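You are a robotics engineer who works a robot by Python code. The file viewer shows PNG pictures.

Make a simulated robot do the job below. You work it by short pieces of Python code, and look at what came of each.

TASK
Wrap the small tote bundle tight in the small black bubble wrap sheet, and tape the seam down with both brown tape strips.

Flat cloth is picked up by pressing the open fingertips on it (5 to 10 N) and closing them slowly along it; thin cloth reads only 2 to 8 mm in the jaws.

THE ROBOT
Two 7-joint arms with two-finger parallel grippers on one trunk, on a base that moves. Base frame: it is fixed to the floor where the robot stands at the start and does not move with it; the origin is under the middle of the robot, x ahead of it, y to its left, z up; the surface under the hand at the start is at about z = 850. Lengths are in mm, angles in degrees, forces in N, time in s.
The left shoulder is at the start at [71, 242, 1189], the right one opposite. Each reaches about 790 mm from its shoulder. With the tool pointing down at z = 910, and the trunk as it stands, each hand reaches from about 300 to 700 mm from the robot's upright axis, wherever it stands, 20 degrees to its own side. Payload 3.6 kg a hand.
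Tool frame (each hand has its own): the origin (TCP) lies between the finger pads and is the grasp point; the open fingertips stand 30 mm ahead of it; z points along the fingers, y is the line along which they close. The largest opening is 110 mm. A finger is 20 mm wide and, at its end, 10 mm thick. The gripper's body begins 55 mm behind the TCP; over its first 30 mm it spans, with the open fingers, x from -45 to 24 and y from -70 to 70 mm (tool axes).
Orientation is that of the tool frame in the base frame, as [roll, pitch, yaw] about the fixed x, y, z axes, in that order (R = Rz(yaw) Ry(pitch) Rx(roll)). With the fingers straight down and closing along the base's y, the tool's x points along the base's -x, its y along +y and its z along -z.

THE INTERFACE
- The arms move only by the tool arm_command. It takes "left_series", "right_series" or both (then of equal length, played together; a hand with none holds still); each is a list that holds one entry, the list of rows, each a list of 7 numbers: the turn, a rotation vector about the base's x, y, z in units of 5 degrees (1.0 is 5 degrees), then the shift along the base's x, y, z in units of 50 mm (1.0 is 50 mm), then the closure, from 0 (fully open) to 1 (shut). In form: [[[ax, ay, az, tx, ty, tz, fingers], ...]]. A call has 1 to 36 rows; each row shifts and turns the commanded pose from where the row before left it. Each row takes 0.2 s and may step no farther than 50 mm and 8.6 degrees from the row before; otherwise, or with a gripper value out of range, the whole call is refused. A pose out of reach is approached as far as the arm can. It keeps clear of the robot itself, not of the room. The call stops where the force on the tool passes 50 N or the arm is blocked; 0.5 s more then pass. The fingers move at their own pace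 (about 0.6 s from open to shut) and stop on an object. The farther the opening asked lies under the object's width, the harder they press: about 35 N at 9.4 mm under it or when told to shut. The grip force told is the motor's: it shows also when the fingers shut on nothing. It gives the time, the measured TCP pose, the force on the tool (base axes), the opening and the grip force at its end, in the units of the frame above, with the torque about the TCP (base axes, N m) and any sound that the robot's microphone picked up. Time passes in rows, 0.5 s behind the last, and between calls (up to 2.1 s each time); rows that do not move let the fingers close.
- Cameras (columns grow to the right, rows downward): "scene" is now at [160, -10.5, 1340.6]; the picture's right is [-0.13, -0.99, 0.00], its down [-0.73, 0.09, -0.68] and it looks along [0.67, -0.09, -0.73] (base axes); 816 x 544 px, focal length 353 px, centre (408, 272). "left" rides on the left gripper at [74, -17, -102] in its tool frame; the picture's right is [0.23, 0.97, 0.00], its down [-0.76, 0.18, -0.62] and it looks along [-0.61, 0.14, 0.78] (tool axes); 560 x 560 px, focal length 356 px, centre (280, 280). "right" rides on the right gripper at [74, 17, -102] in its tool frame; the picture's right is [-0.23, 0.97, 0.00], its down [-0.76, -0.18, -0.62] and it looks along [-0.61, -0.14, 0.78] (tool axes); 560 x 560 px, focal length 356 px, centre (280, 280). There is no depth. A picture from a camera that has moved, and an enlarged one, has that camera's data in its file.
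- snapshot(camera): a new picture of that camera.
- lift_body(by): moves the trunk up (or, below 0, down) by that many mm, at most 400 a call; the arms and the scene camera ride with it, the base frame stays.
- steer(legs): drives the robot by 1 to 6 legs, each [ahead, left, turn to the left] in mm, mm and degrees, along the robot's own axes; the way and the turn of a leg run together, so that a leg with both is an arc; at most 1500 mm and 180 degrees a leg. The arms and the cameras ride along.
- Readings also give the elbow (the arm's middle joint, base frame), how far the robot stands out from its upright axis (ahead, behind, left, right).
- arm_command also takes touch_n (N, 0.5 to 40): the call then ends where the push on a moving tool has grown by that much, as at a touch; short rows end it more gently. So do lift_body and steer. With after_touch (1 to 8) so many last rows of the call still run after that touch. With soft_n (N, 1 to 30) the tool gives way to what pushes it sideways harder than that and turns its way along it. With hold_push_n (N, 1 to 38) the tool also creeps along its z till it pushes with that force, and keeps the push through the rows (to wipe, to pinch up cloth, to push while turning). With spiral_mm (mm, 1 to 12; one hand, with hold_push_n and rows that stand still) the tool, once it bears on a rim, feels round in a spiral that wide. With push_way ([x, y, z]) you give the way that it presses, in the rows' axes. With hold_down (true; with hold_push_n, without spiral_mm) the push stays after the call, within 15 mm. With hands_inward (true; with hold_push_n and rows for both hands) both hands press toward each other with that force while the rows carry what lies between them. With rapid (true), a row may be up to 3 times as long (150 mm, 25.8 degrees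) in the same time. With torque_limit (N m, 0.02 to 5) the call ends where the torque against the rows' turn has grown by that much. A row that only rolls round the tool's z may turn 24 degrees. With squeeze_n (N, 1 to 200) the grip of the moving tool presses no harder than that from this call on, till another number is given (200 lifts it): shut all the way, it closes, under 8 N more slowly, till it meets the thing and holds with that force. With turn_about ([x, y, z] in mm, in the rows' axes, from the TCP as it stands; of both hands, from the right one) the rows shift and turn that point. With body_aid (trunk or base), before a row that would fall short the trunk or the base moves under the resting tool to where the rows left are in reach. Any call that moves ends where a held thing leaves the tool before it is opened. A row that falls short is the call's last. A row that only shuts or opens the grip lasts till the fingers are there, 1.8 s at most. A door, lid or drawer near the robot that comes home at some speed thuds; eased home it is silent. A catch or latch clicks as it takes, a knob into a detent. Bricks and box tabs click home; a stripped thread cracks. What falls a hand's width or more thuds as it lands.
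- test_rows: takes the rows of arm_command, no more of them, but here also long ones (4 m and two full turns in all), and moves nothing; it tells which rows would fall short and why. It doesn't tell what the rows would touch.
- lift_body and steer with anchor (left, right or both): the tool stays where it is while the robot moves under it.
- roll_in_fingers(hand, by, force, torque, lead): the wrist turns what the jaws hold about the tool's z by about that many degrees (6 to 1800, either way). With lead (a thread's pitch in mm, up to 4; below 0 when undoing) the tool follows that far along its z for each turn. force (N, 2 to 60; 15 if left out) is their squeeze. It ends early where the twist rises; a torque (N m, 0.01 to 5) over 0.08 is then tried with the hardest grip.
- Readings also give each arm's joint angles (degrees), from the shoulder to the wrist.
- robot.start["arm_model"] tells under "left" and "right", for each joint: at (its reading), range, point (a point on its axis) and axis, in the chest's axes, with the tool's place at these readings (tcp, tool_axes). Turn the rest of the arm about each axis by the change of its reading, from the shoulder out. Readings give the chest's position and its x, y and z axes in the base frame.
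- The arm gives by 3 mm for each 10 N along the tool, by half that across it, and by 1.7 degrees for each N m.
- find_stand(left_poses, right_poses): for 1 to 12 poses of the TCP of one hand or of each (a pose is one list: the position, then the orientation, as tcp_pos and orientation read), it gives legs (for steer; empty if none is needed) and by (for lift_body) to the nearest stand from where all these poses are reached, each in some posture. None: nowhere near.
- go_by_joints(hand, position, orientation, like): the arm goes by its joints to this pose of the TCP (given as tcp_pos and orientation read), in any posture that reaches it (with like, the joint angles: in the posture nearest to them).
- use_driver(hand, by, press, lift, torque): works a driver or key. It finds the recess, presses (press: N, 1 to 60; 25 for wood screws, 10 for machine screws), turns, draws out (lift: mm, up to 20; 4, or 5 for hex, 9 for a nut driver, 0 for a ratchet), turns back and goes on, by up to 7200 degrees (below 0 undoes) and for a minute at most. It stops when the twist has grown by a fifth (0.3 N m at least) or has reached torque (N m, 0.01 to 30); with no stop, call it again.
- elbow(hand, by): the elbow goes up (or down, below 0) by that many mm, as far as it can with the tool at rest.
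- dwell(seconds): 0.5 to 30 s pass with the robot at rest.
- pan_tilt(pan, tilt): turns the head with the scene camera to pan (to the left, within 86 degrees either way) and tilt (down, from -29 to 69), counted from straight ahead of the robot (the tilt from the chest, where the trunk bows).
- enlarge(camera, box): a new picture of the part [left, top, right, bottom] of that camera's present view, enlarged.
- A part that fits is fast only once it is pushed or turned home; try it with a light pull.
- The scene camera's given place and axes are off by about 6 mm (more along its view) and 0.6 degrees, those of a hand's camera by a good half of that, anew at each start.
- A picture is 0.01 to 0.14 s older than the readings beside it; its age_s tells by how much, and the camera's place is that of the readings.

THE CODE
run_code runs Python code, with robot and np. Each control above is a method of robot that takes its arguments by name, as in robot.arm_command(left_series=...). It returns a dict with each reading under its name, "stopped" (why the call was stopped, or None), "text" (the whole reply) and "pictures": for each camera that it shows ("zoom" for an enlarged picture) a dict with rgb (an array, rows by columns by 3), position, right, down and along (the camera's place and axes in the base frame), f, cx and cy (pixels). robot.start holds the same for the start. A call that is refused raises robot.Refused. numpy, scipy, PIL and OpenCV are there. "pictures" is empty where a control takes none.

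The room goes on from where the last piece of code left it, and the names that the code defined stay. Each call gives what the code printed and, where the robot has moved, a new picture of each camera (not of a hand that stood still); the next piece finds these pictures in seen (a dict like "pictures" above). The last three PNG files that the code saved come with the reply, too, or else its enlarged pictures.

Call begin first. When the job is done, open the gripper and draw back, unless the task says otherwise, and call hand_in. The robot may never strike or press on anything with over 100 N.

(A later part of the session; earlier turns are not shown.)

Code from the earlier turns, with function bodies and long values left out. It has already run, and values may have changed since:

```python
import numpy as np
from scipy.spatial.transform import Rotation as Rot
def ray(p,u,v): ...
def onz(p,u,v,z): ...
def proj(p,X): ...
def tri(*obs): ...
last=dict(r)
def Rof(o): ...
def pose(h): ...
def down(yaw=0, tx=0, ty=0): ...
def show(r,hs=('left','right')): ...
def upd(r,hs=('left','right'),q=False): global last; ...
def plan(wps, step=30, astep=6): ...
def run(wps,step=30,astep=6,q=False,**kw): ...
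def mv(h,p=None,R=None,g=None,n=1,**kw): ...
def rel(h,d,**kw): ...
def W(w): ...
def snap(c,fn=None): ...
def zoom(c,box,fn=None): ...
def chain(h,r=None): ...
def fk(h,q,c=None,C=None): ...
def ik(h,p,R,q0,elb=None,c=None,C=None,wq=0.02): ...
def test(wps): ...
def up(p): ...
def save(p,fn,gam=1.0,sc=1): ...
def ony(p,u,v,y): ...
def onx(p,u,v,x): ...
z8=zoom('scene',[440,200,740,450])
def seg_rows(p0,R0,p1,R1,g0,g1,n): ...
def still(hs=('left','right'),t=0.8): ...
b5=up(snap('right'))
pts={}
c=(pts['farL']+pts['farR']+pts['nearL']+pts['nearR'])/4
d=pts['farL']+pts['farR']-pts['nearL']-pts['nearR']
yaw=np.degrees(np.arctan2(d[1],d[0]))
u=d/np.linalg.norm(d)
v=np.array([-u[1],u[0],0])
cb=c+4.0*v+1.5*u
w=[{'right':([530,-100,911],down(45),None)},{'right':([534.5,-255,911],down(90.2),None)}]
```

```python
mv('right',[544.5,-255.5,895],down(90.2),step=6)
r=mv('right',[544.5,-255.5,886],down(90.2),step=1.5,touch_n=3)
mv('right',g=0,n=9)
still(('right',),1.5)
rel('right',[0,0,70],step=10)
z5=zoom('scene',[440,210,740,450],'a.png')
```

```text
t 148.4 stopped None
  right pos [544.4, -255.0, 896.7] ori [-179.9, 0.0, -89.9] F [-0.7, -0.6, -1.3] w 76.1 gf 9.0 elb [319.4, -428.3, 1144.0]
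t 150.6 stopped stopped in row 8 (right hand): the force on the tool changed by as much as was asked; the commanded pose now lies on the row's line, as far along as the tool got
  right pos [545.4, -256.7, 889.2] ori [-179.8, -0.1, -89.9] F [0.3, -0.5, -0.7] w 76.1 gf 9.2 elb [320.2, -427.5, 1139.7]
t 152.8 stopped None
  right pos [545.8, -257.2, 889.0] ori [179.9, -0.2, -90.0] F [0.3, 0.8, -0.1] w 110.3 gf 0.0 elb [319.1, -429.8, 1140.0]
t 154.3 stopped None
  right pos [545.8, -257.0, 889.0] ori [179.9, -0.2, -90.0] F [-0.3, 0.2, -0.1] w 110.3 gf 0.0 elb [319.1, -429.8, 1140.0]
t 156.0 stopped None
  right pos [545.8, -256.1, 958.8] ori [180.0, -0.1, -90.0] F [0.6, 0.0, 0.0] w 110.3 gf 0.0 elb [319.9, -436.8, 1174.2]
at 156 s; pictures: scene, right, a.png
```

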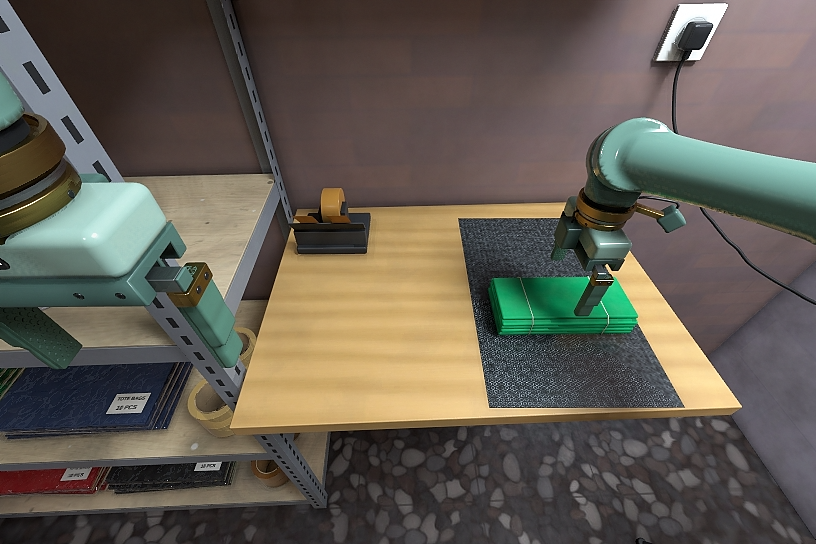

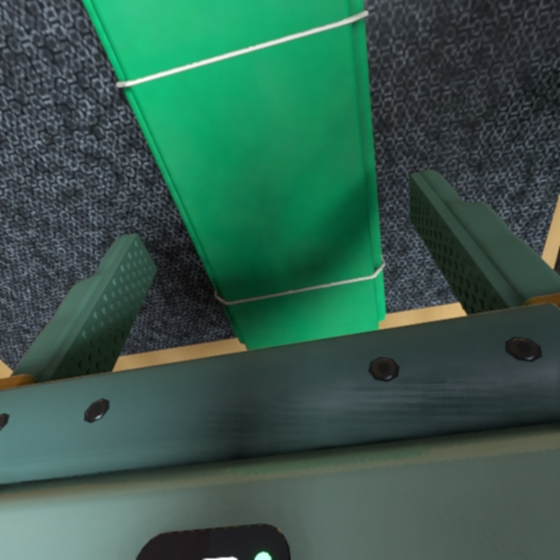

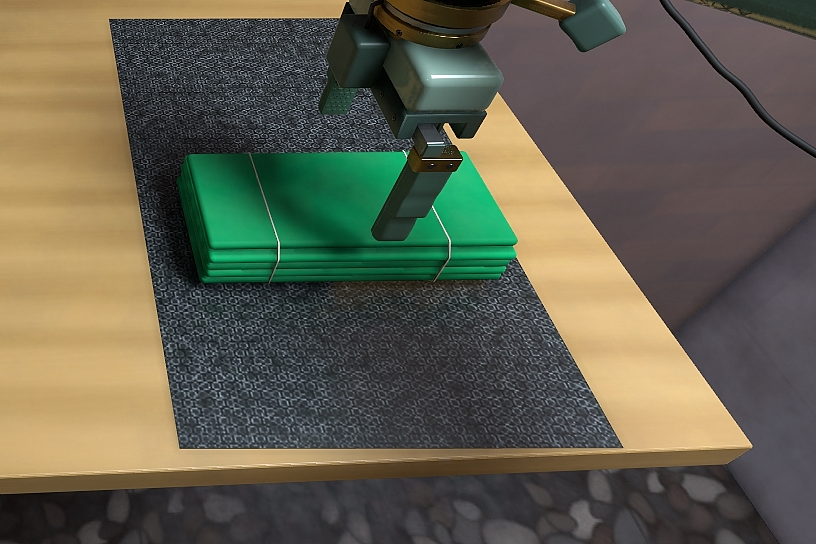

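```python
for n,a,z in [('topNL',(209,245),900),('topNR',(517,242),900),('topFL',(186,154),900),('botNL',(201,282),853),('botNR',(501,279),853),('shNL',(179,448),851),('shNR',(623,447),851)]: print(n,onz(z5,*a,z))
w=[{'right':([480,-250,1020],down(110),0)},{'right':([330,-330,1020],Rot.from_euler('z',170,degrees=True)*down(ty=-10),0)}]
if test(w): run(w)
bd2=up(snap('right'));save(bd2,'a.png',0.6,2)
```

```text
topNL [ 502.2 -147.4  900. ]
topNR [ 504.9 -361.7  900. ]
topFL [ 589.6 -146.1  900. ]
botNL [ 504.2 -150.8  853. ]
botNR [ 507.  -372.6  853. ]
shNL [ 380.5 -115.   851. ]
shNR [ 381.3 -394.1  851. ]
t 159.4 stopped None
  right pos [332.0, -330.3, 1021.6] ori [-180.0, 10.1, -9.7] F [-0.3, -0.1, -0.1] w 110.3 gf 0.1 elb [161.5, -540.4, 1185.7]
at 159 s; pictures: scene, right, a.png
```

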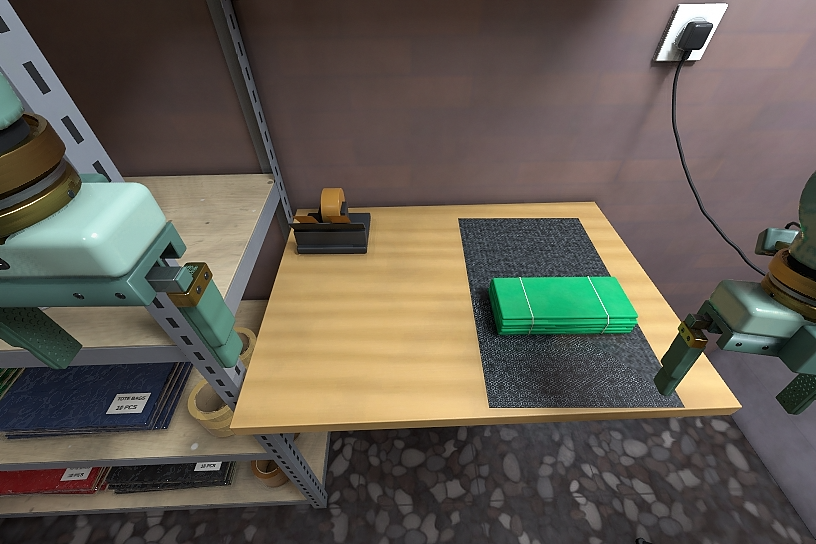

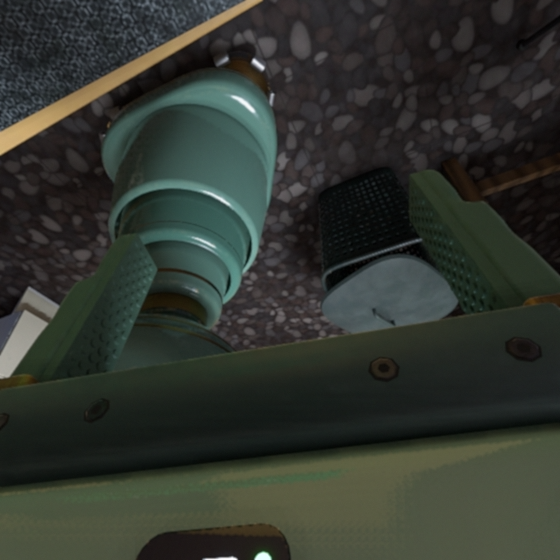

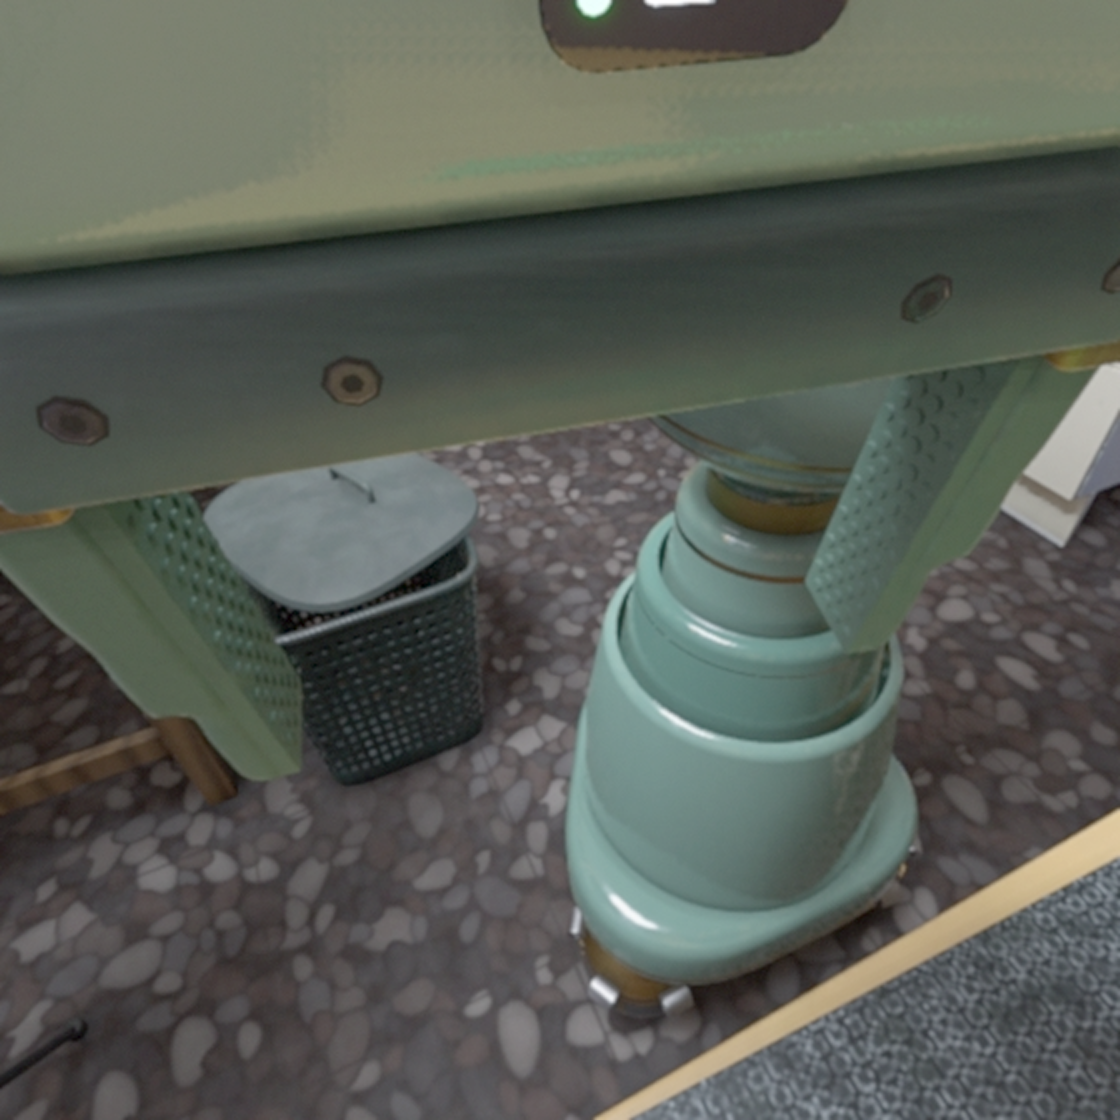

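```python
w=[{'right':([480,-280,1020],down(175),0)},{'right':([632,-254.5,960],down(180),0)},{'right':([632,-254.5,895],down(180),0)}]
if test(w+[{'right':([540,-200,882],down(135),0)},{'right':([441,-152,882],down(90),0)}]):
    run(w)
    r=rel('right',[0,0,-20],step=2,touch_n=4)
    p,R=pose('right')
    r=mv('right',[560,-205,p[2]],down(135),step=4,astep=2,hold_push_n=6)
```

```text
t 162.8 stopped None
  right pos [631.2, -253.4, 891.6] ori [-179.8, 0.0, 0.1] F [0.4, -0.3, 0.8] w 110.3 gf 0.1 elb [357.4, -343.1, 1110.0]
t 164.7 stopped stopped in row 7 (right hand): the force on the tool changed by as much as was asked; the commanded pose now lies on the row's line, as far along as the tool got
  right pos [631.4, -255.1, 881.9] ori [179.9, 0.0, 0.1] F [0.5, 0.1, 0.6] w 110.3 gf 0.1 elb [358.6, -343.2, 1102.9]
t 169.8 stopped None
  right pos [561.1, -205.9, 882.2] ori [-180.0, -0.4, -44.8] F [1.5, -1.0, 5.4] w 110.3 gf 0.1 elb [335.7, -385.2, 1104.1]
at 170 s; pictures: scene, right
```

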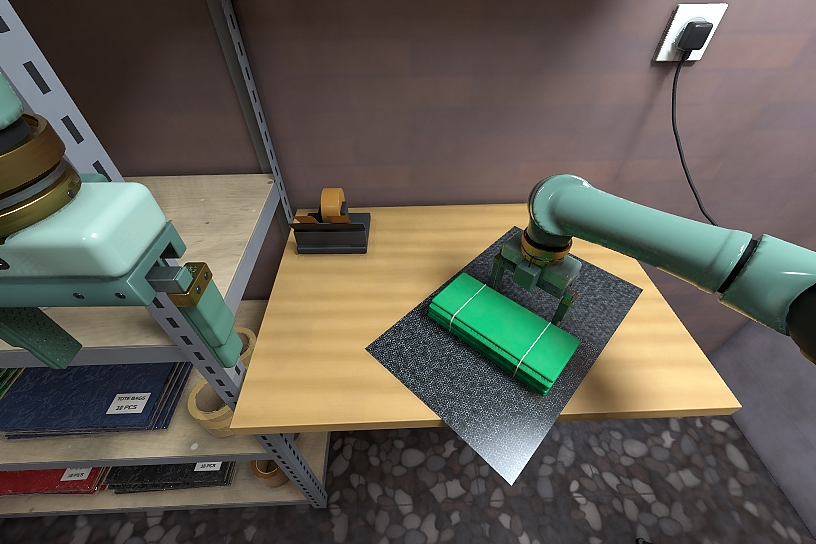

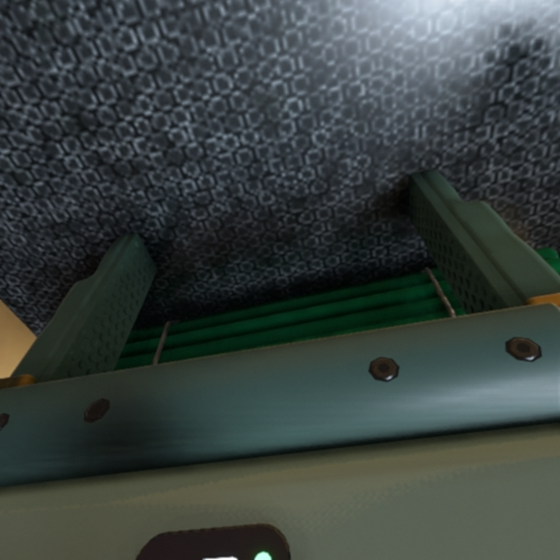

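```python
p,R=pose('right')
r=mv('right',[500,-160,p[2]],down(90),step=4,astep=2,hold_push_n=6)
r=mv('right',[441,-152,p[2]],down(90),step=4,astep=2,hold_push_n=5)
z9=zoom('scene',[300,300,680,520]);save(z9,'a.png',0.7)
```

```text
t 174.8 stopped None
  right pos [498.9, -158.5, 882.0] ori [-180.0, 0.4, -90.3] F [1.4, -1.1, 6.5] w 110.3 gf 0.0 elb [333.4, -398.7, 1111.8]
t 178.2 stopped None
  right pos [440.1, -153.4, 881.8] ori [-180.0, 0.4, -90.4] F [1.3, 0.2, 5.1] w 110.2 gf 0.0 elb [323.7, -418.8, 1115.0]
at 178 s; pictures: scene, right, a.png
```

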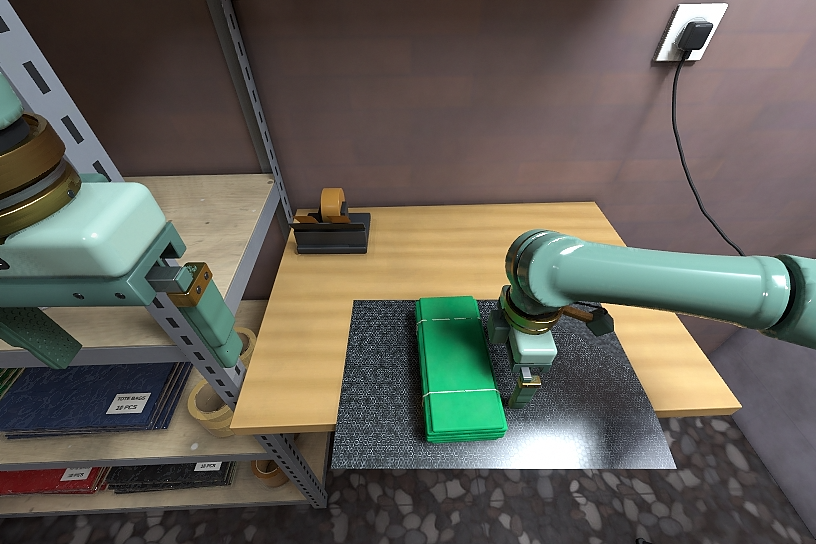

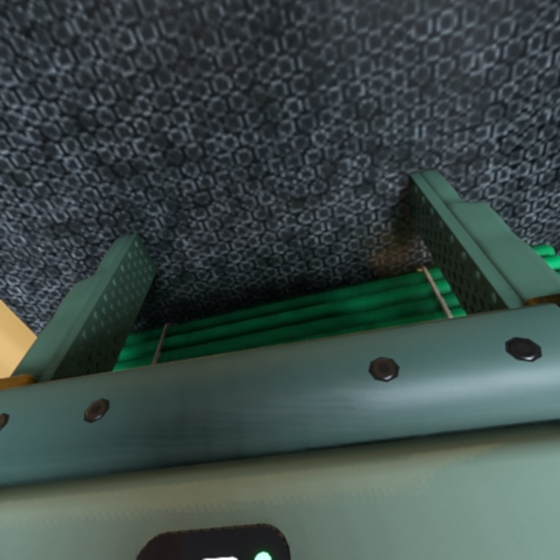

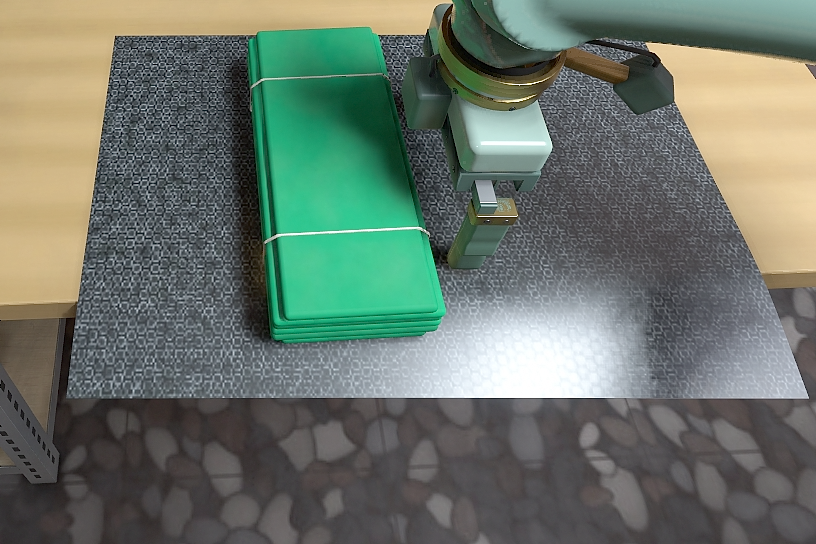

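```python
for n,a,z in [('topNL',(283,316),900),('topNR',(438,309),900),('topFL',(257,31),900),('topFR',(372,28),900),('shFL',(115,36),851),('shFR',(647,43),851),('shNL',(67,398),851),('shNR',(808,398),851),('edgeR',(760,272),851),('edgeL',(77,302),851)]: print(n,onz(z9,*a,z))
print(ony(z9,808,398,-353),ony(z9,67,398,96))
rel('right',[0,0,100],step=15)
def chest_for(bx,by,hd,dz=0):
    Q=Rot.from_euler('z',hd,degrees=True).as_matrix()
    C=np.array([[0.9896,0,-0.1437],[0,1,0],[0.1437,0,0.9896]])@Q.T
    return np.array([bx,by,0])+Q@np.array([55,2,1192+dz]),C
def front(phi,pitch=0):
    # fingers along +x, closing line upright at phi=0 with the camera on +y; phi rolls about +x (top goes to -y)
    R0=Rot.from_matrix(np.array([[0,1,0],[0,0,1],[1,0,0]],float).T)
    return Rot.from_euler('y',pitch,degrees=True)*Rot.from_euler('x',phi,degrees=True)*R0
for st in [(10,-300,10,0),(10,-300,10,80)]:
    c,C=chest_for(*st);print(st)
    q=[60,60,-100,110,0,-80,0]
    for p,phi in [((300,86,850),0),((300,-40,900),180),((335,-40,875),0),((335,-150,885),170),((300,-240,850),180),((300,-100,900),0)]:
        q,P,e,a=ik('left',np.array(p,float),front(phi),q,c=c,C=C);print(p,phi,q,P[3],e,a)
```

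```text
topNL [330.2 -28.8 900. ]
topNR [ 334.2 -117.9  900. ]
topFL [544.  -18.8 900. ]
topFR [ 547.1 -107.7  900. ]
shFL [580.5  99.8 851. ]
shFR [ 573.2 -349.1  851. ]
shNL [301.5  97.4 851. ]
shNR [ 301.9 -339.1  851. ]
edgeR [ 377.3 -347.9  851. ]
edgeL [357.4  99.6 851. ]
[ 307.5 -353.   830.9] [299.5  96.  858.2]
t 180.0 stopped None
  right pos [435.5, -152.1, 982.1] ori [-179.9, 0.4, -90.3] F [0.0, 0.0, -0.3] w 110.3 gf 0.0 elb [328.1, -421.7, 1175.8]
(10, -300, 10, 0)
(300, 86, 850) 0 [  43.    72.  -113.1  115.3  -55.8  -94.    77.5] [  49.9  247.3 1082.6] 0.0 0.0
(300, -40, 900) 180 [-39.7   7.1  -4.9 132.1 -15.4   7.4 102.7] [-173.   -48.4  960.2] 0.0 0.0
(335, -40, 875) 0 [-25.9  28.2 -21.9 124.6 -91.6 -28.   26.4] [-115.9   65.5  942.4] 0.0 0.0
(335, -150, 885) 170 [ -34.1   -5.9  -20.7  123.1 -163.    -8.2 -110.8] [-137.3 -121.6  942.4] 0.0 0.0
(300, -240, 850) 180 [ -38.   -11.6  -30.   109.  -163.   -26.5 -121.6] [-144.1 -158.   961.9] 0.0 0.0
(300, -100, 900) 0 [   1.9  -22.    49.3   58.7 -163.  -163.  -164.3] [  43.4 -144.5  891.5] 115.6 53.3
(10, -300, 10, 80)
(300, 86, 850) 0 [  36.6   59.6 -111.9   95.9  -53.5  -99.7   87.5] [  71.6  217.7 1104.8] 0.0 0.0
(300, -40, 900) 180 [-34.7   6.3  -5.6 114.1 -10.6  22.3  89.8] [-152.2  -49.  1022.4] 0.0 0.0
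(335, -40, 875) 0 [-26.7 -11.5   7.6 106.  -61.9  33.4 -54.2] [ -98.9 -131.  1001.7] 0.0 0.0
(335, -150, 885) 170 [ -25.2    4.2  -26.2  105.1 -136.2  -27.8 -118.5] [-108.6  -63.5  994.4] 0.0 0.0
(300, -240, 850) 180 [ -25.9   -4.6  -33.6   89.7 -142.3  -43.2 -122.7] [-103.6 -114.1  999.4] 0.0 0.0
(300, -100, 900) 0 [ -24.8   24.6  -34.8  113.2 -105.8  -41.8   40.9] [-115.4   42.1 1012.8] 0.0 0.0
at 180 s; pictures: scene, right
```

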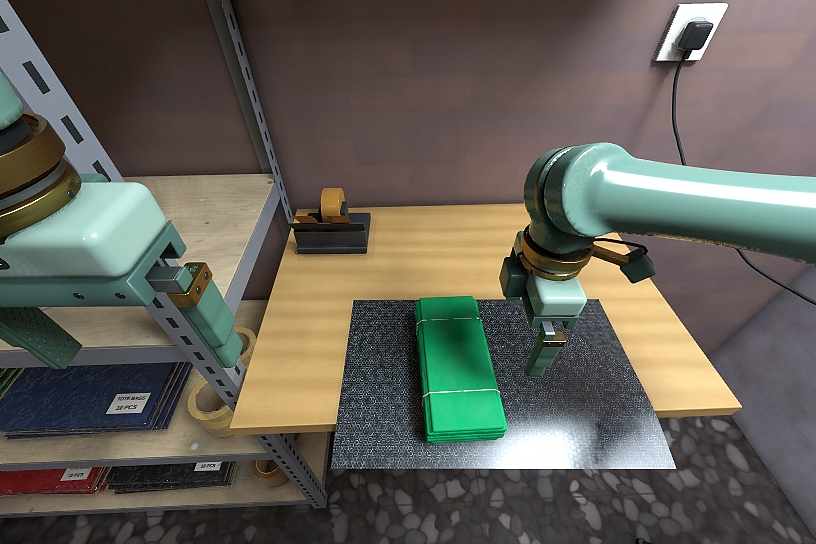

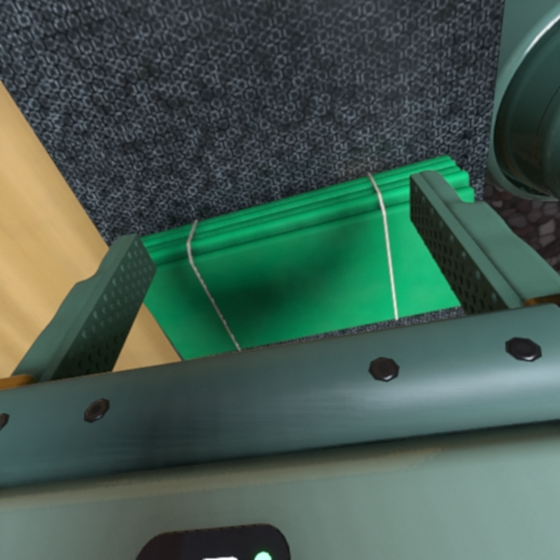

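```python
mv('right',[441,-153,895],down(90),step=15)
r=rel('right',[0,0,-20],step=2,touch_n=4)
p,R=pose('right')
r=mv('right',[520,-150,p[2]],down(90),step=5,astep=2,hold_push_n=5)
r=mv('right',[560,-135,p[2]],down(135),step=4,astep=2,hold_push_n=6)
r=mv('right',[582,-120,p[2]],down(179.3),step=4,astep=2,hold_push_n=6)
rel('right',[0,0,90],step=15)
mv('right',[450,-380,1050],down(90))
z9=zoom('scene',[340,210,660,460]);save(z9,'a.png',0.7)
```

```text
t 181.5 stopped None
  right pos [444.9, -153.9, 894.3] ori [179.8, -0.3, -89.8] F [1.2, 0.2, -0.9] w 110.3 gf 0.1 elb [323.9, -413.1, 1126.3]
t 183.7 stopped stopped in row 8 (right hand): the force on the tool changed by as much as was asked; the commanded pose now lies on the row's line, as far along as the tool got
  right pos [443.6, -153.6, 881.8] ori [180.0, -0.3, -89.9] F [1.1, -0.6, 1.5] w 110.3 gf 0.1 elb [324.0, -412.6, 1118.0]
t 187.3 stopped None
  right pos [519.6, -150.4, 883.1] ori [180.0, -0.3, -89.9] F [0.1, 0.8, 4.1] w 110.2 gf 0.1 elb [347.9, -375.6, 1114.3]
t 192.4 stopped None
  right pos [561.7, -134.8, 881.6] ori [-180.0, 0.4, -45.7] F [-1.4, 0.5, 6.1] w 110.2 gf 0.1 elb [356.5, -338.1, 1097.2]
t 197.7 stopped None
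  right pos [582.0, -120.5, 881.4] ori [-179.9, -0.5, -0.2] F [-1.8, -0.1, 5.9] w 110.2 gf 0.0 elb [363.4, -310.9, 1089.0]
t 199.2 stopped None
  right pos [583.4, -121.0, 970.2] ori [179.9, -0.5, -0.2] F [0.0, -0.1, 0.6] w 110.3 gf 0.0 elb [369.2, -319.3, 1139.7]
t 202.7 stopped None
  right pos [449.0, -380.3, 1049.8] ori [-179.9, 0.4, -89.9] F [0.0, -0.3, 0.2] w 110.3 gf 0.0 elb [201.0, -528.0, 1202.5]
at 203 s; pictures: scene, right, a.png
```

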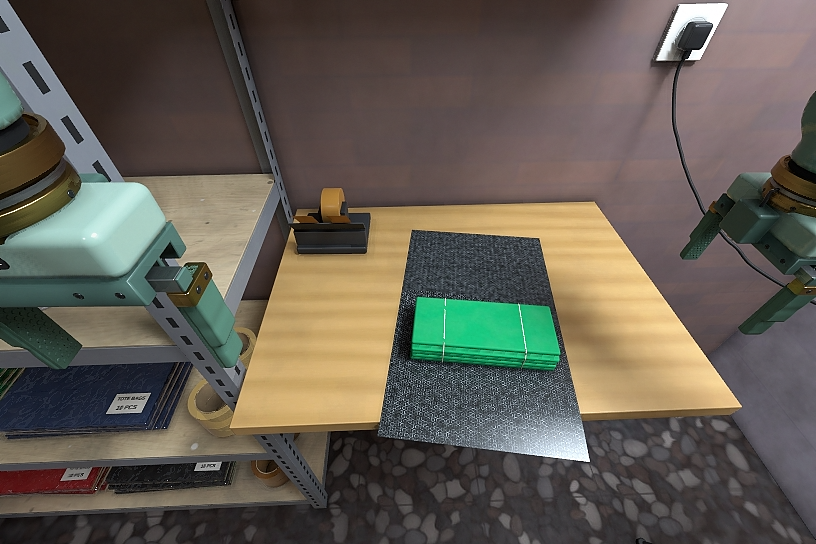

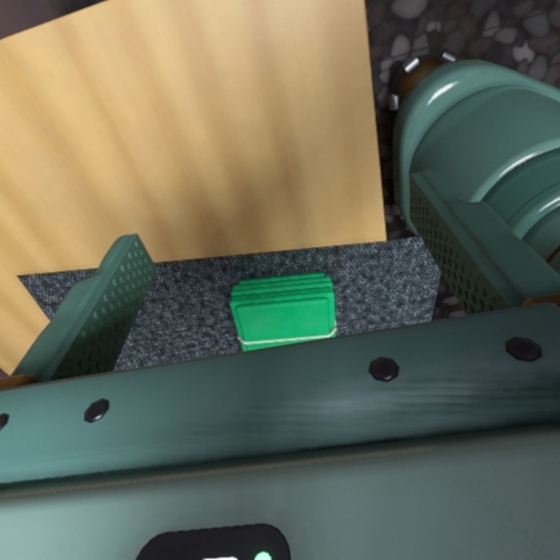

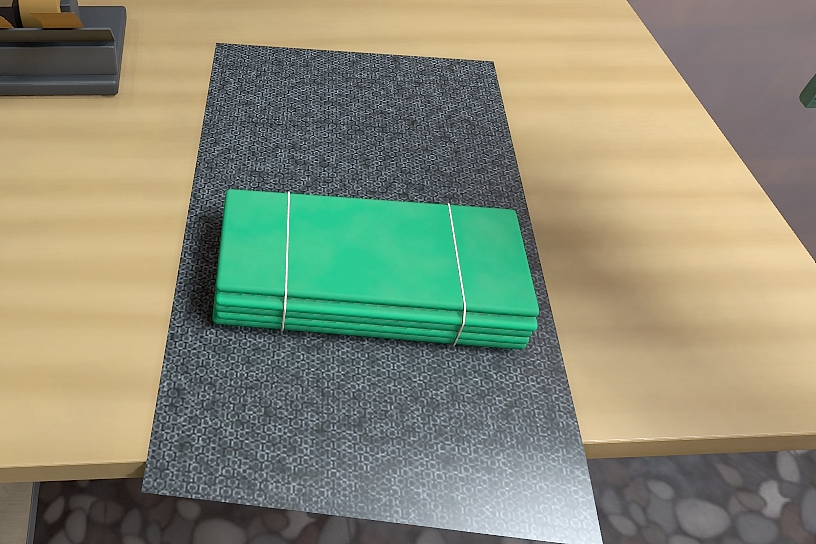

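```python
mv('right',[430,-120,1060],down(60))
r=robot.steer(legs=[[0,-270,0]]);upd(r);print(r['robot x, y, heading'],r['stands out'])
r=robot.pan_tilt(pan=12,tilt=52);upd(r,q=True)
```

```text
t 205.0 stopped None
  right pos [428.9, -120.0, 1060.6] ori [179.7, -0.1, -120.2] F [-0.3, 0.3, 0.4] w 110.3 gf 0.0 elb [334.5, -392.7, 1264.7]
t 207.3 stopped None
  left pos [299.2, -78.4, 1150.0] ori [-179.9, 0.0, -179.8] F [-0.2, 0.4, -0.6] w 109.9 gf 0.1 elb [235.4, 203.7, 1319.0]
  right pos [430.2, -389.0, 1060.2] ori [179.7, -0.2, -119.9] F [0.3, 0.6, 0.5] w 110.3 gf 0.0 elb [337.2, -661.6, 1264.8]
[0.9, -266.9, 0.2] [496.0, 291.0, 537.0, 458.0]
at 208 s; pictures: scene, right, left
```

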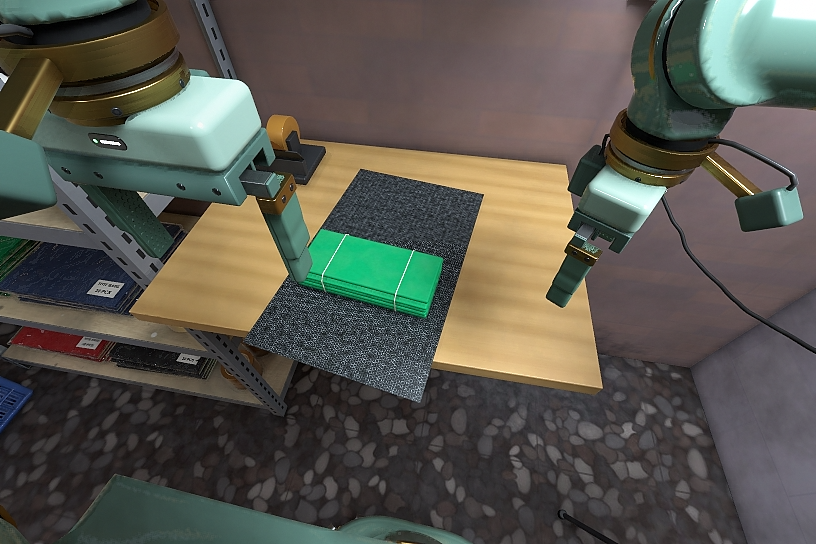

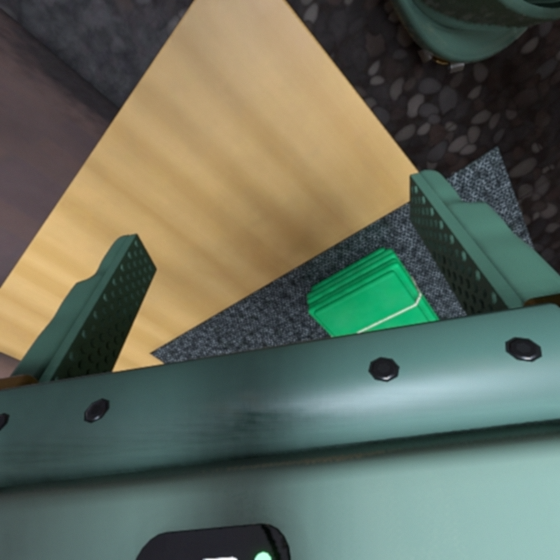

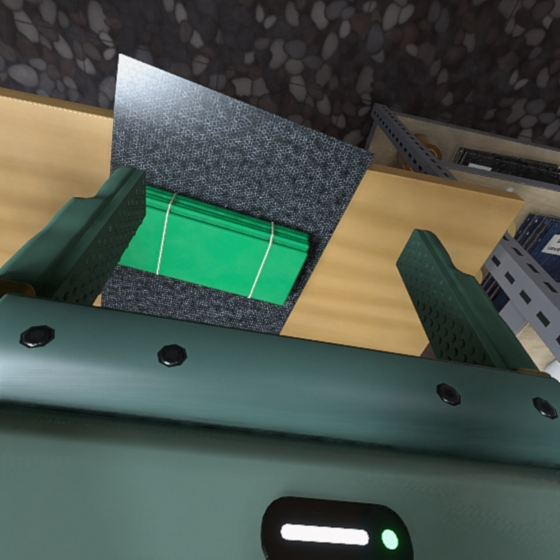

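```python
for n,a,z in [('topNL',(218,290),900),('topNR',(539,312),900),('topFL',(227,189),900),('topFR',(515,209),900),('shFL',(216,43),851),('shFR',(493,61),851),('shNL',(142,492),851),('edgeR',(585,444),851),('edgeL',(146,462),851)]: print(n,onz(z9,*a,z))
mv('left',[290,60,1080],down(-20))
za=zoom('scene',[230,160,520,410]);save(za,'a.png',0.7)
```

```text
topNL [455.6  -6.6 900. ]
topNR [ 438.7 -219.   900. ]
topFL [546.  -14.2 900. ]
topFR [ 526.5 -227.8  900. ]
shFL [786.3  -7.8 851. ]
shFR [ 757.6 -284.8  851. ]
shNL [341.3  40.9 851. ]
edgeR [ 371.4 -243.2  851. ]
edgeL [359.7  39.5 851. ]
t 210.7 stopped None
  left pos [289.4, 59.8, 1078.8] ori [179.9, 0.0, 160.1] F [0.3, 0.1, 0.3] w 109.9 gf 0.0 elb [114.3, 280.0, 1205.6]
at 211 s; pictures: scene, left, a.png
```

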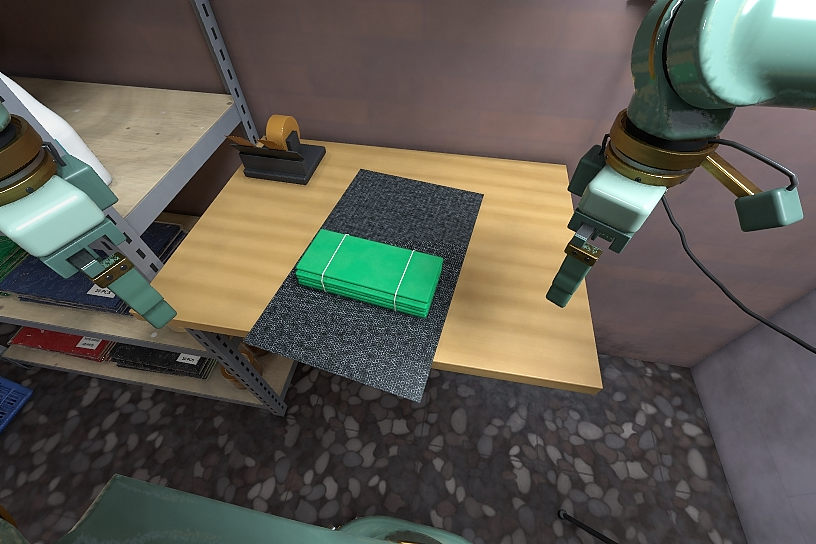

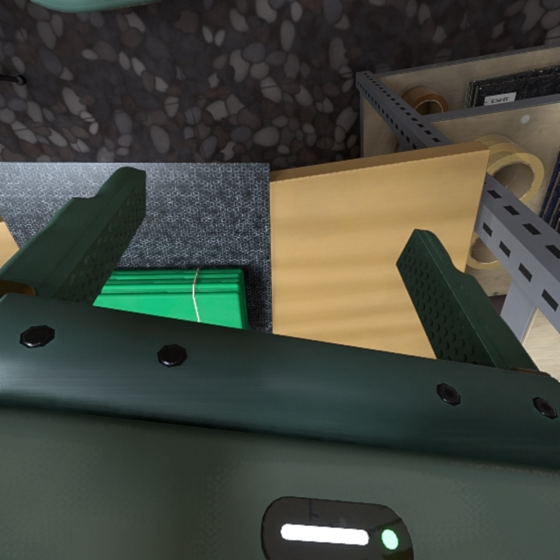

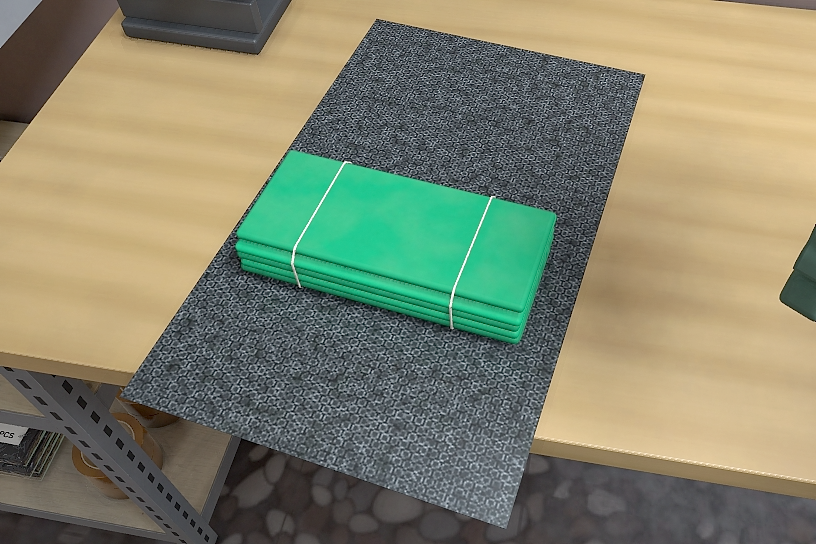

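```python
PSI=2.35;O=np.array([366.3,-120,0.]);RW=Rot.from_euler('z',PSI,degrees=True)
def B(u,v,z): return O+RW.apply([u,v,z])
def Wk(p): return RW.inv().apply(np.array(p,float)-O)
def T(yaw=0,tx=0,ty=0):
    # work frame: yaw, then lean sideways (tx), then tilt fore/aft (ty)
    return RW*down(yaw,tx,ty)
w=[{'right':([583,-125,970],down(-6.1),0)},{'right':([583,-125,895],down(-6.1),0)}]
if test(w):
    run(w)
    r=rel('right',[0,0,-20],step=2,touch_n=4)
    p,R=pose('right')
    r=mv('right',n=4,hold_push_n=7)
    r=mv('right',[588,-111,p[2]],down(2.6),step=4,astep=1,hold_push_n=7)
    rel('right',[0,0,80],step=15)
    mv('right',[520,-380,1000],down(60))
za=zoom('scene',[230,160,520,410]);save(za,'a.png',0.7)
```

```text
right hand would fall short: row 3, 4 (row 3: joint 2 at its end (1 is at the shoulder); short by 45.0 mm and 9.0 degrees; the last pose is in reach with the trunk moved by -200.0 mm; with body_aid the robot looks for a place from which the rows are in reach)
at 211 s; pictures: scene, a.png
```

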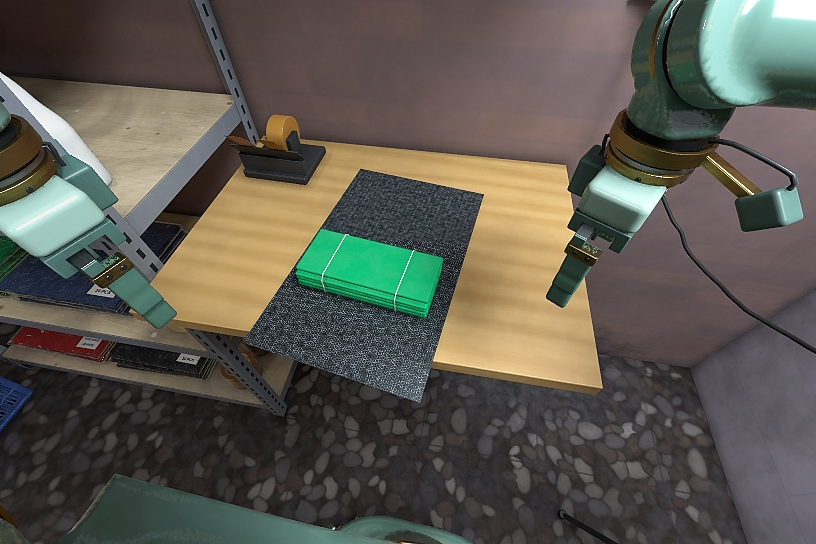

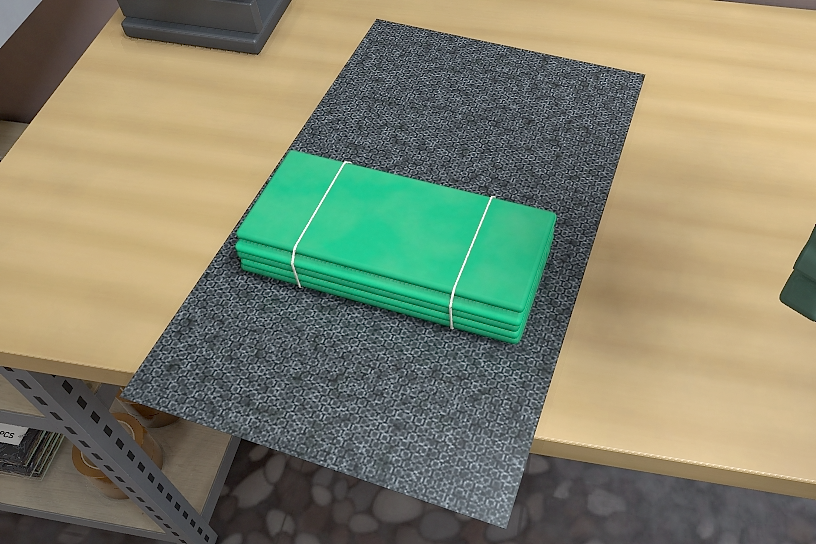

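```python
print(last['left_joint angles'])
for v in (0,-40):
    print('v',v)
    for yaw in (-90,90):
        w=[{'left':(B(-40,v+40,1000),T(yaw),0)},{'left':(B(-60,v,900),T(yaw,ty=-60),0)},{'left':(B(-75,v,876),T(yaw,ty=-90),0)},{'left':(B(-35,v,876),T(yaw,ty=-90),0)},{'left':(B(60,v,950),T(yaw,ty=0),0)},{'left':(B(150,v,935),T(yaw,ty=35),0)}]
        print(yaw,test(w))
    w=[{'right':(B(140,v-30,960),T(90,tx=25),0)},{'right':(B(200,v-30,925),T(90,tx=25),0)},{'right':(B(30,v-30,925),T(90,tx=25),0)}]
    print('right',test(w))
print(T(90,tx=25).as_matrix())
```

```text
[128.5, 86.3, -98.6, 142.7, 152.9, -126.2, 82.6]
v 0
left hand would fall short: row 1, 2, 4, 5, 6, 7, 8, 9 (row 1: joint 4 at its end (1 is at the shoulder); short by 19.0 mm and 8.0 degrees; another posture of the arm reaches the last pose; with body_aid the robot looks for a place from which the rows are in reach)
-90 False
left hand would fall short: row 2, 3, 4, 5, 6, 7, 8, 9, 10, 11, 13 (row 2: joint 4 at its end (1 is at the shoulder); short by 31.0 mm and 21.0 degrees; another posture of the arm reaches the last pose; with body_aid the robot looks for a place from which the rows are in reach)
90 False
right True
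v -40
left hand would fall short: row 1, 2, 4, 5, 6, 7, 8, 9 (row 1: joint 4 at its end (1 is at the shoulder); short by 34.0 mm and 12.0 degrees; another posture of the arm reaches the last pose; with body_aid the robot looks for a place from which the rows are in reach)
-90 False
left hand would fall short: row 1, 2, 4, 5, 6, 7, 8, 9, 10, 11, 13 (row 1: joint 4 at its end (1 is at the shoulder); short by 19.0 mm and 11.0 degrees; another posture of the arm reaches the last pose; with body_aid the robot looks for a place from which the rows are in reach)
90 False
right True
[[ 0.  -1.  -0. ]
 [-0.9 -0.   0.4]
 [-0.4  0.  -0.9]]
at 211 s; pictures: scene
```

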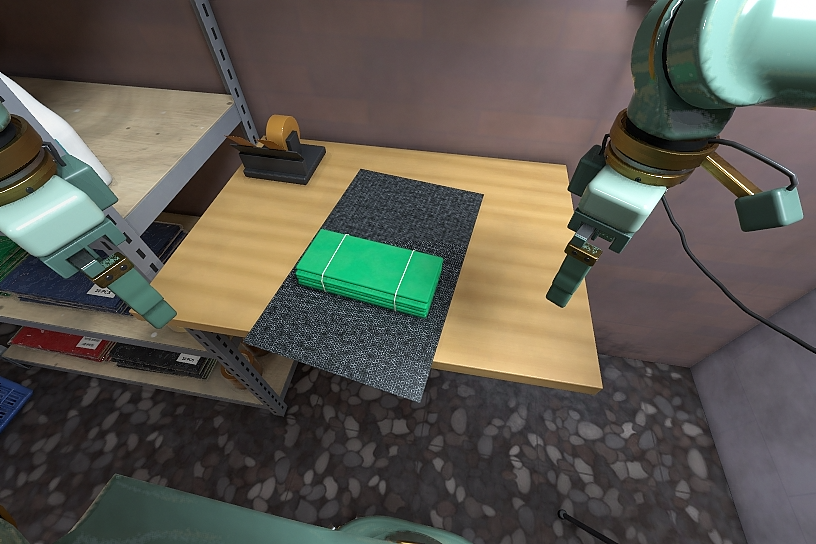

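```python
def track(h,poses,q,c,C,n=5):
    rg=np.array(robot.start['arm_model'][h]['range']);mid=rg.mean(1);out=[]
    pp,RR=poses[0]
    for p,R in poses:
        for k in range(1,n+1):
            pk=pp+(p-pp)*k/n;Rk=Rot.from_rotvec((R*RR.inv()).as_rotvec()*k/n)*RR
            q,P,e,a=ik(h,pk,Rk,q,c=c,C=C)
        out.append((q.copy(),P[3],e,a,np.min(np.minimum(q-rg[:,0],rg[:,1]-q))));pp,RR=p,R
    return out
for st in [(0,-267,20,0),(0,-267,20,70)]:
  c,C=chest_for(*st)
  for q0 in ([100,50,-100,110,130,-90,0],[100,50,-100,110,-80,90,0]):
    for yaw in (-90,90):
        print(st,q0[4:6],yaw)
        poses=[(B(60,0,950),T(yaw)),(B(-20,0,930),T(yaw,ty=-45)),(B(-70,0,876),T(yaw,ty=-90)),(B(-35,0,876),T(yaw,ty=-90)),(B(140,0,935),T(yaw,ty=20))]
        best=None
        for j7 in (-120,0,120):
            qq=np.array(q0,float);qq[6]=j7
            x,P,e,a=ik('left',*poses[0],qq,c=c,C=C)
            if e<1 and a<1: best=x;break
        if best is None: print('none');continue
        for o in track('left',poses,best,c,C): print('   ',o[0],o[1],o[2],o[3],round(o[4]))
```

```text
(0, -267, 20, 0) [130, -90] -90
    [ 118.9    2.4 -124.3   93.2  131.   -67.8  -11.2] [ 270.5   79.2 1284.3] 0.0 0.0 23
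    [ 113.8    1.9 -131.5  135.5   58.4  -93.9   73.6] [ 278.1   81.4 1254.7] 0.0 0.0 8
    [  66.8    9.1 -141.   118.9   26.5 -163.    98.6] [ 213.9  103.5 1008. ] 0.0 0.0 1
    [  72.8    5.8 -142.1  115.9   28.8 -156.1   99.2] [ 237.3   93.2 1034.5] 0.0 0.0 5
    [  91.4  -17.   -96.3   26.   143.4 -124.9  -20.4] [ 297.2  -26.  1151.9] 0.0 0.0 6
(0, -267, 20, 0) [130, -90] 90
    [  90.7   11.2  -89.8   93.2  117.2 -108.2 -171. ] [ 265.7  123.2 1148.4] 0.0 0.0 1
    [  78.1   20.8 -103.2  135.5   58.  -118.9 -133. ] [ 221.5  162.7 1079.1] 0.0 0.0 8
    [  59.6   16.6 -132.5  118.9   -1.1 -140.7 -107.8] [175.4 129.2 983.6] 0.0 0.0 15
    [  64.1   15.  -131.6  115.9    1.1 -135.4 -107.6] [ 194.6  126.5 1001.1] 0.0 0.0 15
    [  74.   -18.2  -40.5   38.5  111.6 -163.  -171. ] [ 283.3  -27.5 1090.6] 9.4 1.3 1
(0, -267, 20, 0) [-80, 90] -90
    [  96.4   10.9  -96.7   93.2 -123.    99.9  124.2] [ 268.7  122.6 1176. ] 0.0 0.0 34
    [ 105.8   13.3 -115.8  131.1 -163.    93.2  171. ] [ 260.7  136.1 1217.4] 18.7 10.9 1
    [ 112.6  -22.  -126.4  120.6 -163.   120.6  171. ] [ 293.1  -48.6 1242.3] 78.8 53.0 1
    [ 112.   -22.  -129.   114.5 -163.   116.1  171. ] [ 293.9  -47.6 1238.6] 73.4 51.5 1
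    [  94.6  -17.6 -109.2   26.1 -107.6  119.9   74. ] [ 298.1  -27.4 1161.3] 0.1 0.0 5
(0, -267, 20, 0) [-80, 90] 90
    [ 102.8    9.7 -104.5   93.2 -113.    90.7  -52.1] [ 270.9  117.4 1207.2] 0.0 0.0 33
    [ 136.6  -22.  -142.   134.2 -163.    68.7   54.3] [ 253.6  -57.6 1346.8] 4.6 2.7 1
    [ 123.6  -22.  -135.2  132.2 -163.   103.7   38.4] [ 280.2  -50.4 1291.4] 68.5 40.4 1
    [ 123.2  -22.  -137.8  126.7 -163.    99.4   37.9] [ 281.3  -49.1 1288.7] 61.5 39.0 1
    [  99.1  -20.  -130.1   26.1  -82.   113.4 -105.4] [ 298.6  -35.  1174.7] 0.1 0.0 3
(0, -267, 20, 70) [130, -90] -90
    [ 104.9    3.7 -120.9   89.4  117.5  -70.4   -6.5] [ 281.7   89.7 1281.1] 0.0 0.0 26
    [  92.4    9.1 -129.7  127.3   47.7 -101.5   64.5] [ 266.6  118.2 1209.1] 0.0 0.0 17
    [  58.2    9.  -141.3  103.2    8.7 -145.5   90.5] [ 185.7   92.9 1041.9] 0.0 0.0 6
    [  62.5    6.6 -141.7  100.3   10.4 -139.9   90.4] [ 205.8   85.9 1058.6] 0.0 0.0 5
    [  82.6  -22.   -91.    13.8  127.1 -116.7  -32.1] [ 287.3  -56.3 1184. ] 4.5 1.1 1
(0, -267, 20, 70) [130, -90] 90
    [  67.9    8.7  -73.9   89.4  102.3 -123.2 -171. ] [ 237.1   99.3 1108.5] 0.0 0.0 1
    [  51.    24.6  -91.1  127.3   34.1 -110.  -156.4] [ 139.5  153.1 1042. ] 0.0 0.0 16
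    [  40.7   23.  -117.2  103.3  -32.8 -111.5 -123.5] [  92.4  130.  1001.3] 0.0 0.0 30
    [  44.1   21.1 -115.8  100.3  -30.7 -107.6 -123.7] [ 111.9  126.6 1008.3] 0.0 0.0 31
    [  62.3  -17.5  -35.2   47.2   99.4 -163.  -171. ] [ 259.7  -30.2 1107.2] 34.7 3.3 1
(0, -267, 20, 70) [-80, 90] -90
    [  86.5   10.1  -97.3   89.4 -131.    96.8  124. ] [ 263.9  116.4 1192.3] 0.0 0.0 33
    [  98.6   10.7 -121.2  121.8 -163.    85.8  171. ] [ 267.5  125.2 1246.1] 25.1 16.0 1
    [ 100.1  -22.  -135.2  108.5 -163.   111.2  171. ] [ 297.9  -44.  1247.7] 74.8 58.7 1
    [  99.7  -22.  -136.7  102.8 -163.   107.1  171. ] [ 297.9  -43.5 1245.4] 70.7 56.5 1
    [  83.3  -22.   -96.2   13.9 -125.1  115.7   70.4] [ 287.5  -56.1 1184.6] 4.5 1.1 1
(0, -267, 20, 70) [-80, 90] 90
    [  93.6    8.7 -106.3   89.4 -119.9   86.8  -50.9] [ 272.   111.8 1226.2] 0.0 0.0 32
    [ 121.   -22.  -146.   124.5 -163.    72.8   45.8] [ 285.7  -44.3 1346.6] 11.1 7.0 1
    [ 109.1  -22.  -143.3  119.4 -163.    98.4   36.6] [ 296.9  -41.3 1289.8] 64.7 47.7 1
    [ 109.1  -22.  -145.   114.2 -163.    94.2   36. ] [ 297.1  -40.5 1289. ] 59.2 45.6 1
    [  83.9  -22.  -101.1   14.1 -119.3  114.7 -109.1] [ 287.7  -55.6 1185.2] 4.5 1.1 1
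at 211 s; pictures: none, as the robot has not moved
```

```python
r=robot.steer(legs=[[0,0,20]]);upd(r);print(r['robot x, y, heading'])
r=robot.lift_body(by=35);upd(r)
r=robot.pan_tilt(pan=0,tilt=52);upd(r,q=True)
for yaw in (-90,90):
    w=[{'left':(B(0,100,1020),T(yaw/2),0)},{'left':(B(50,0,960),T(yaw),0)},{'left':(B(-20,0,930),T(yaw,ty=-45),0)},{'left':(B(-75,0,876),T(yaw,ty=-90),0)},{'left':(B(-35,0,876),T(yaw,ty=-90),0)},{'left':(B(60,0,950),T(yaw,ty=0),0)},{'left':(B(135,0,935),T(yaw,ty=10),0)}]
    print(yaw,test(w))
w=[{'right':([583,-125,970],down(-6.1),0)},{'right':([583,-125,882],down(-6.1),0)},{'right':([588,-111,882],down(2.6),0)}]
print(test(w))
```

```text
t 212.2 stopped None
  left pos [162.3, 138.0, 1079.9] ori [180.0, 0.2, 179.8] F [1.1, 0.6, 0.4] w 109.9 gf 0.1 elb [-76.3, 286.8, 1204.9]
  right pos [445.6, -235.4, 1059.3] ori [179.8, -0.2, -100.1] F [0.3, 0.3, -0.4] w 110.3 gf 0.0 elb [449.8, -528.5, 1263.2]
[-0.2, -266.4, 19.9]
t 213.3 stopped None
  left pos [162.0, 139.3, 1114.9] ori [-179.8, 0.0, 179.7] F [-0.3, 0.3, 0.0] w 109.9 gf 0.2 elb [-75.0, 290.2, 1227.3]
  right pos [445.4, -234.0, 1094.6] ori [179.7, -0.2, -100.2] F [-0.3, 0.0, 0.7] w 110.3 gf 0.0 elb [437.2, -525.9, 1312.4]
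left hand would fall short: row 7, 8, 9, 10 (row 7: the arm would meet the robot's body; short by 32.0 mm and 19.0 degrees; another posture of the arm reaches the last pose; with body_aid the robot looks for a place from which the rows are in reach)
-90 False
left hand would fall short: row 5, 6, 7, 8, 9, 10, 11, 12 (row 5: joint 3, 7 at its end (1 is at the shoulder); short by 18.0 mm and 10.0 degrees; another posture of the arm reaches the last pose; with body_aid the robot looks for a place from which the rows are in reach)
90 False
True
at 214 s; pictures: scene, right, left
```

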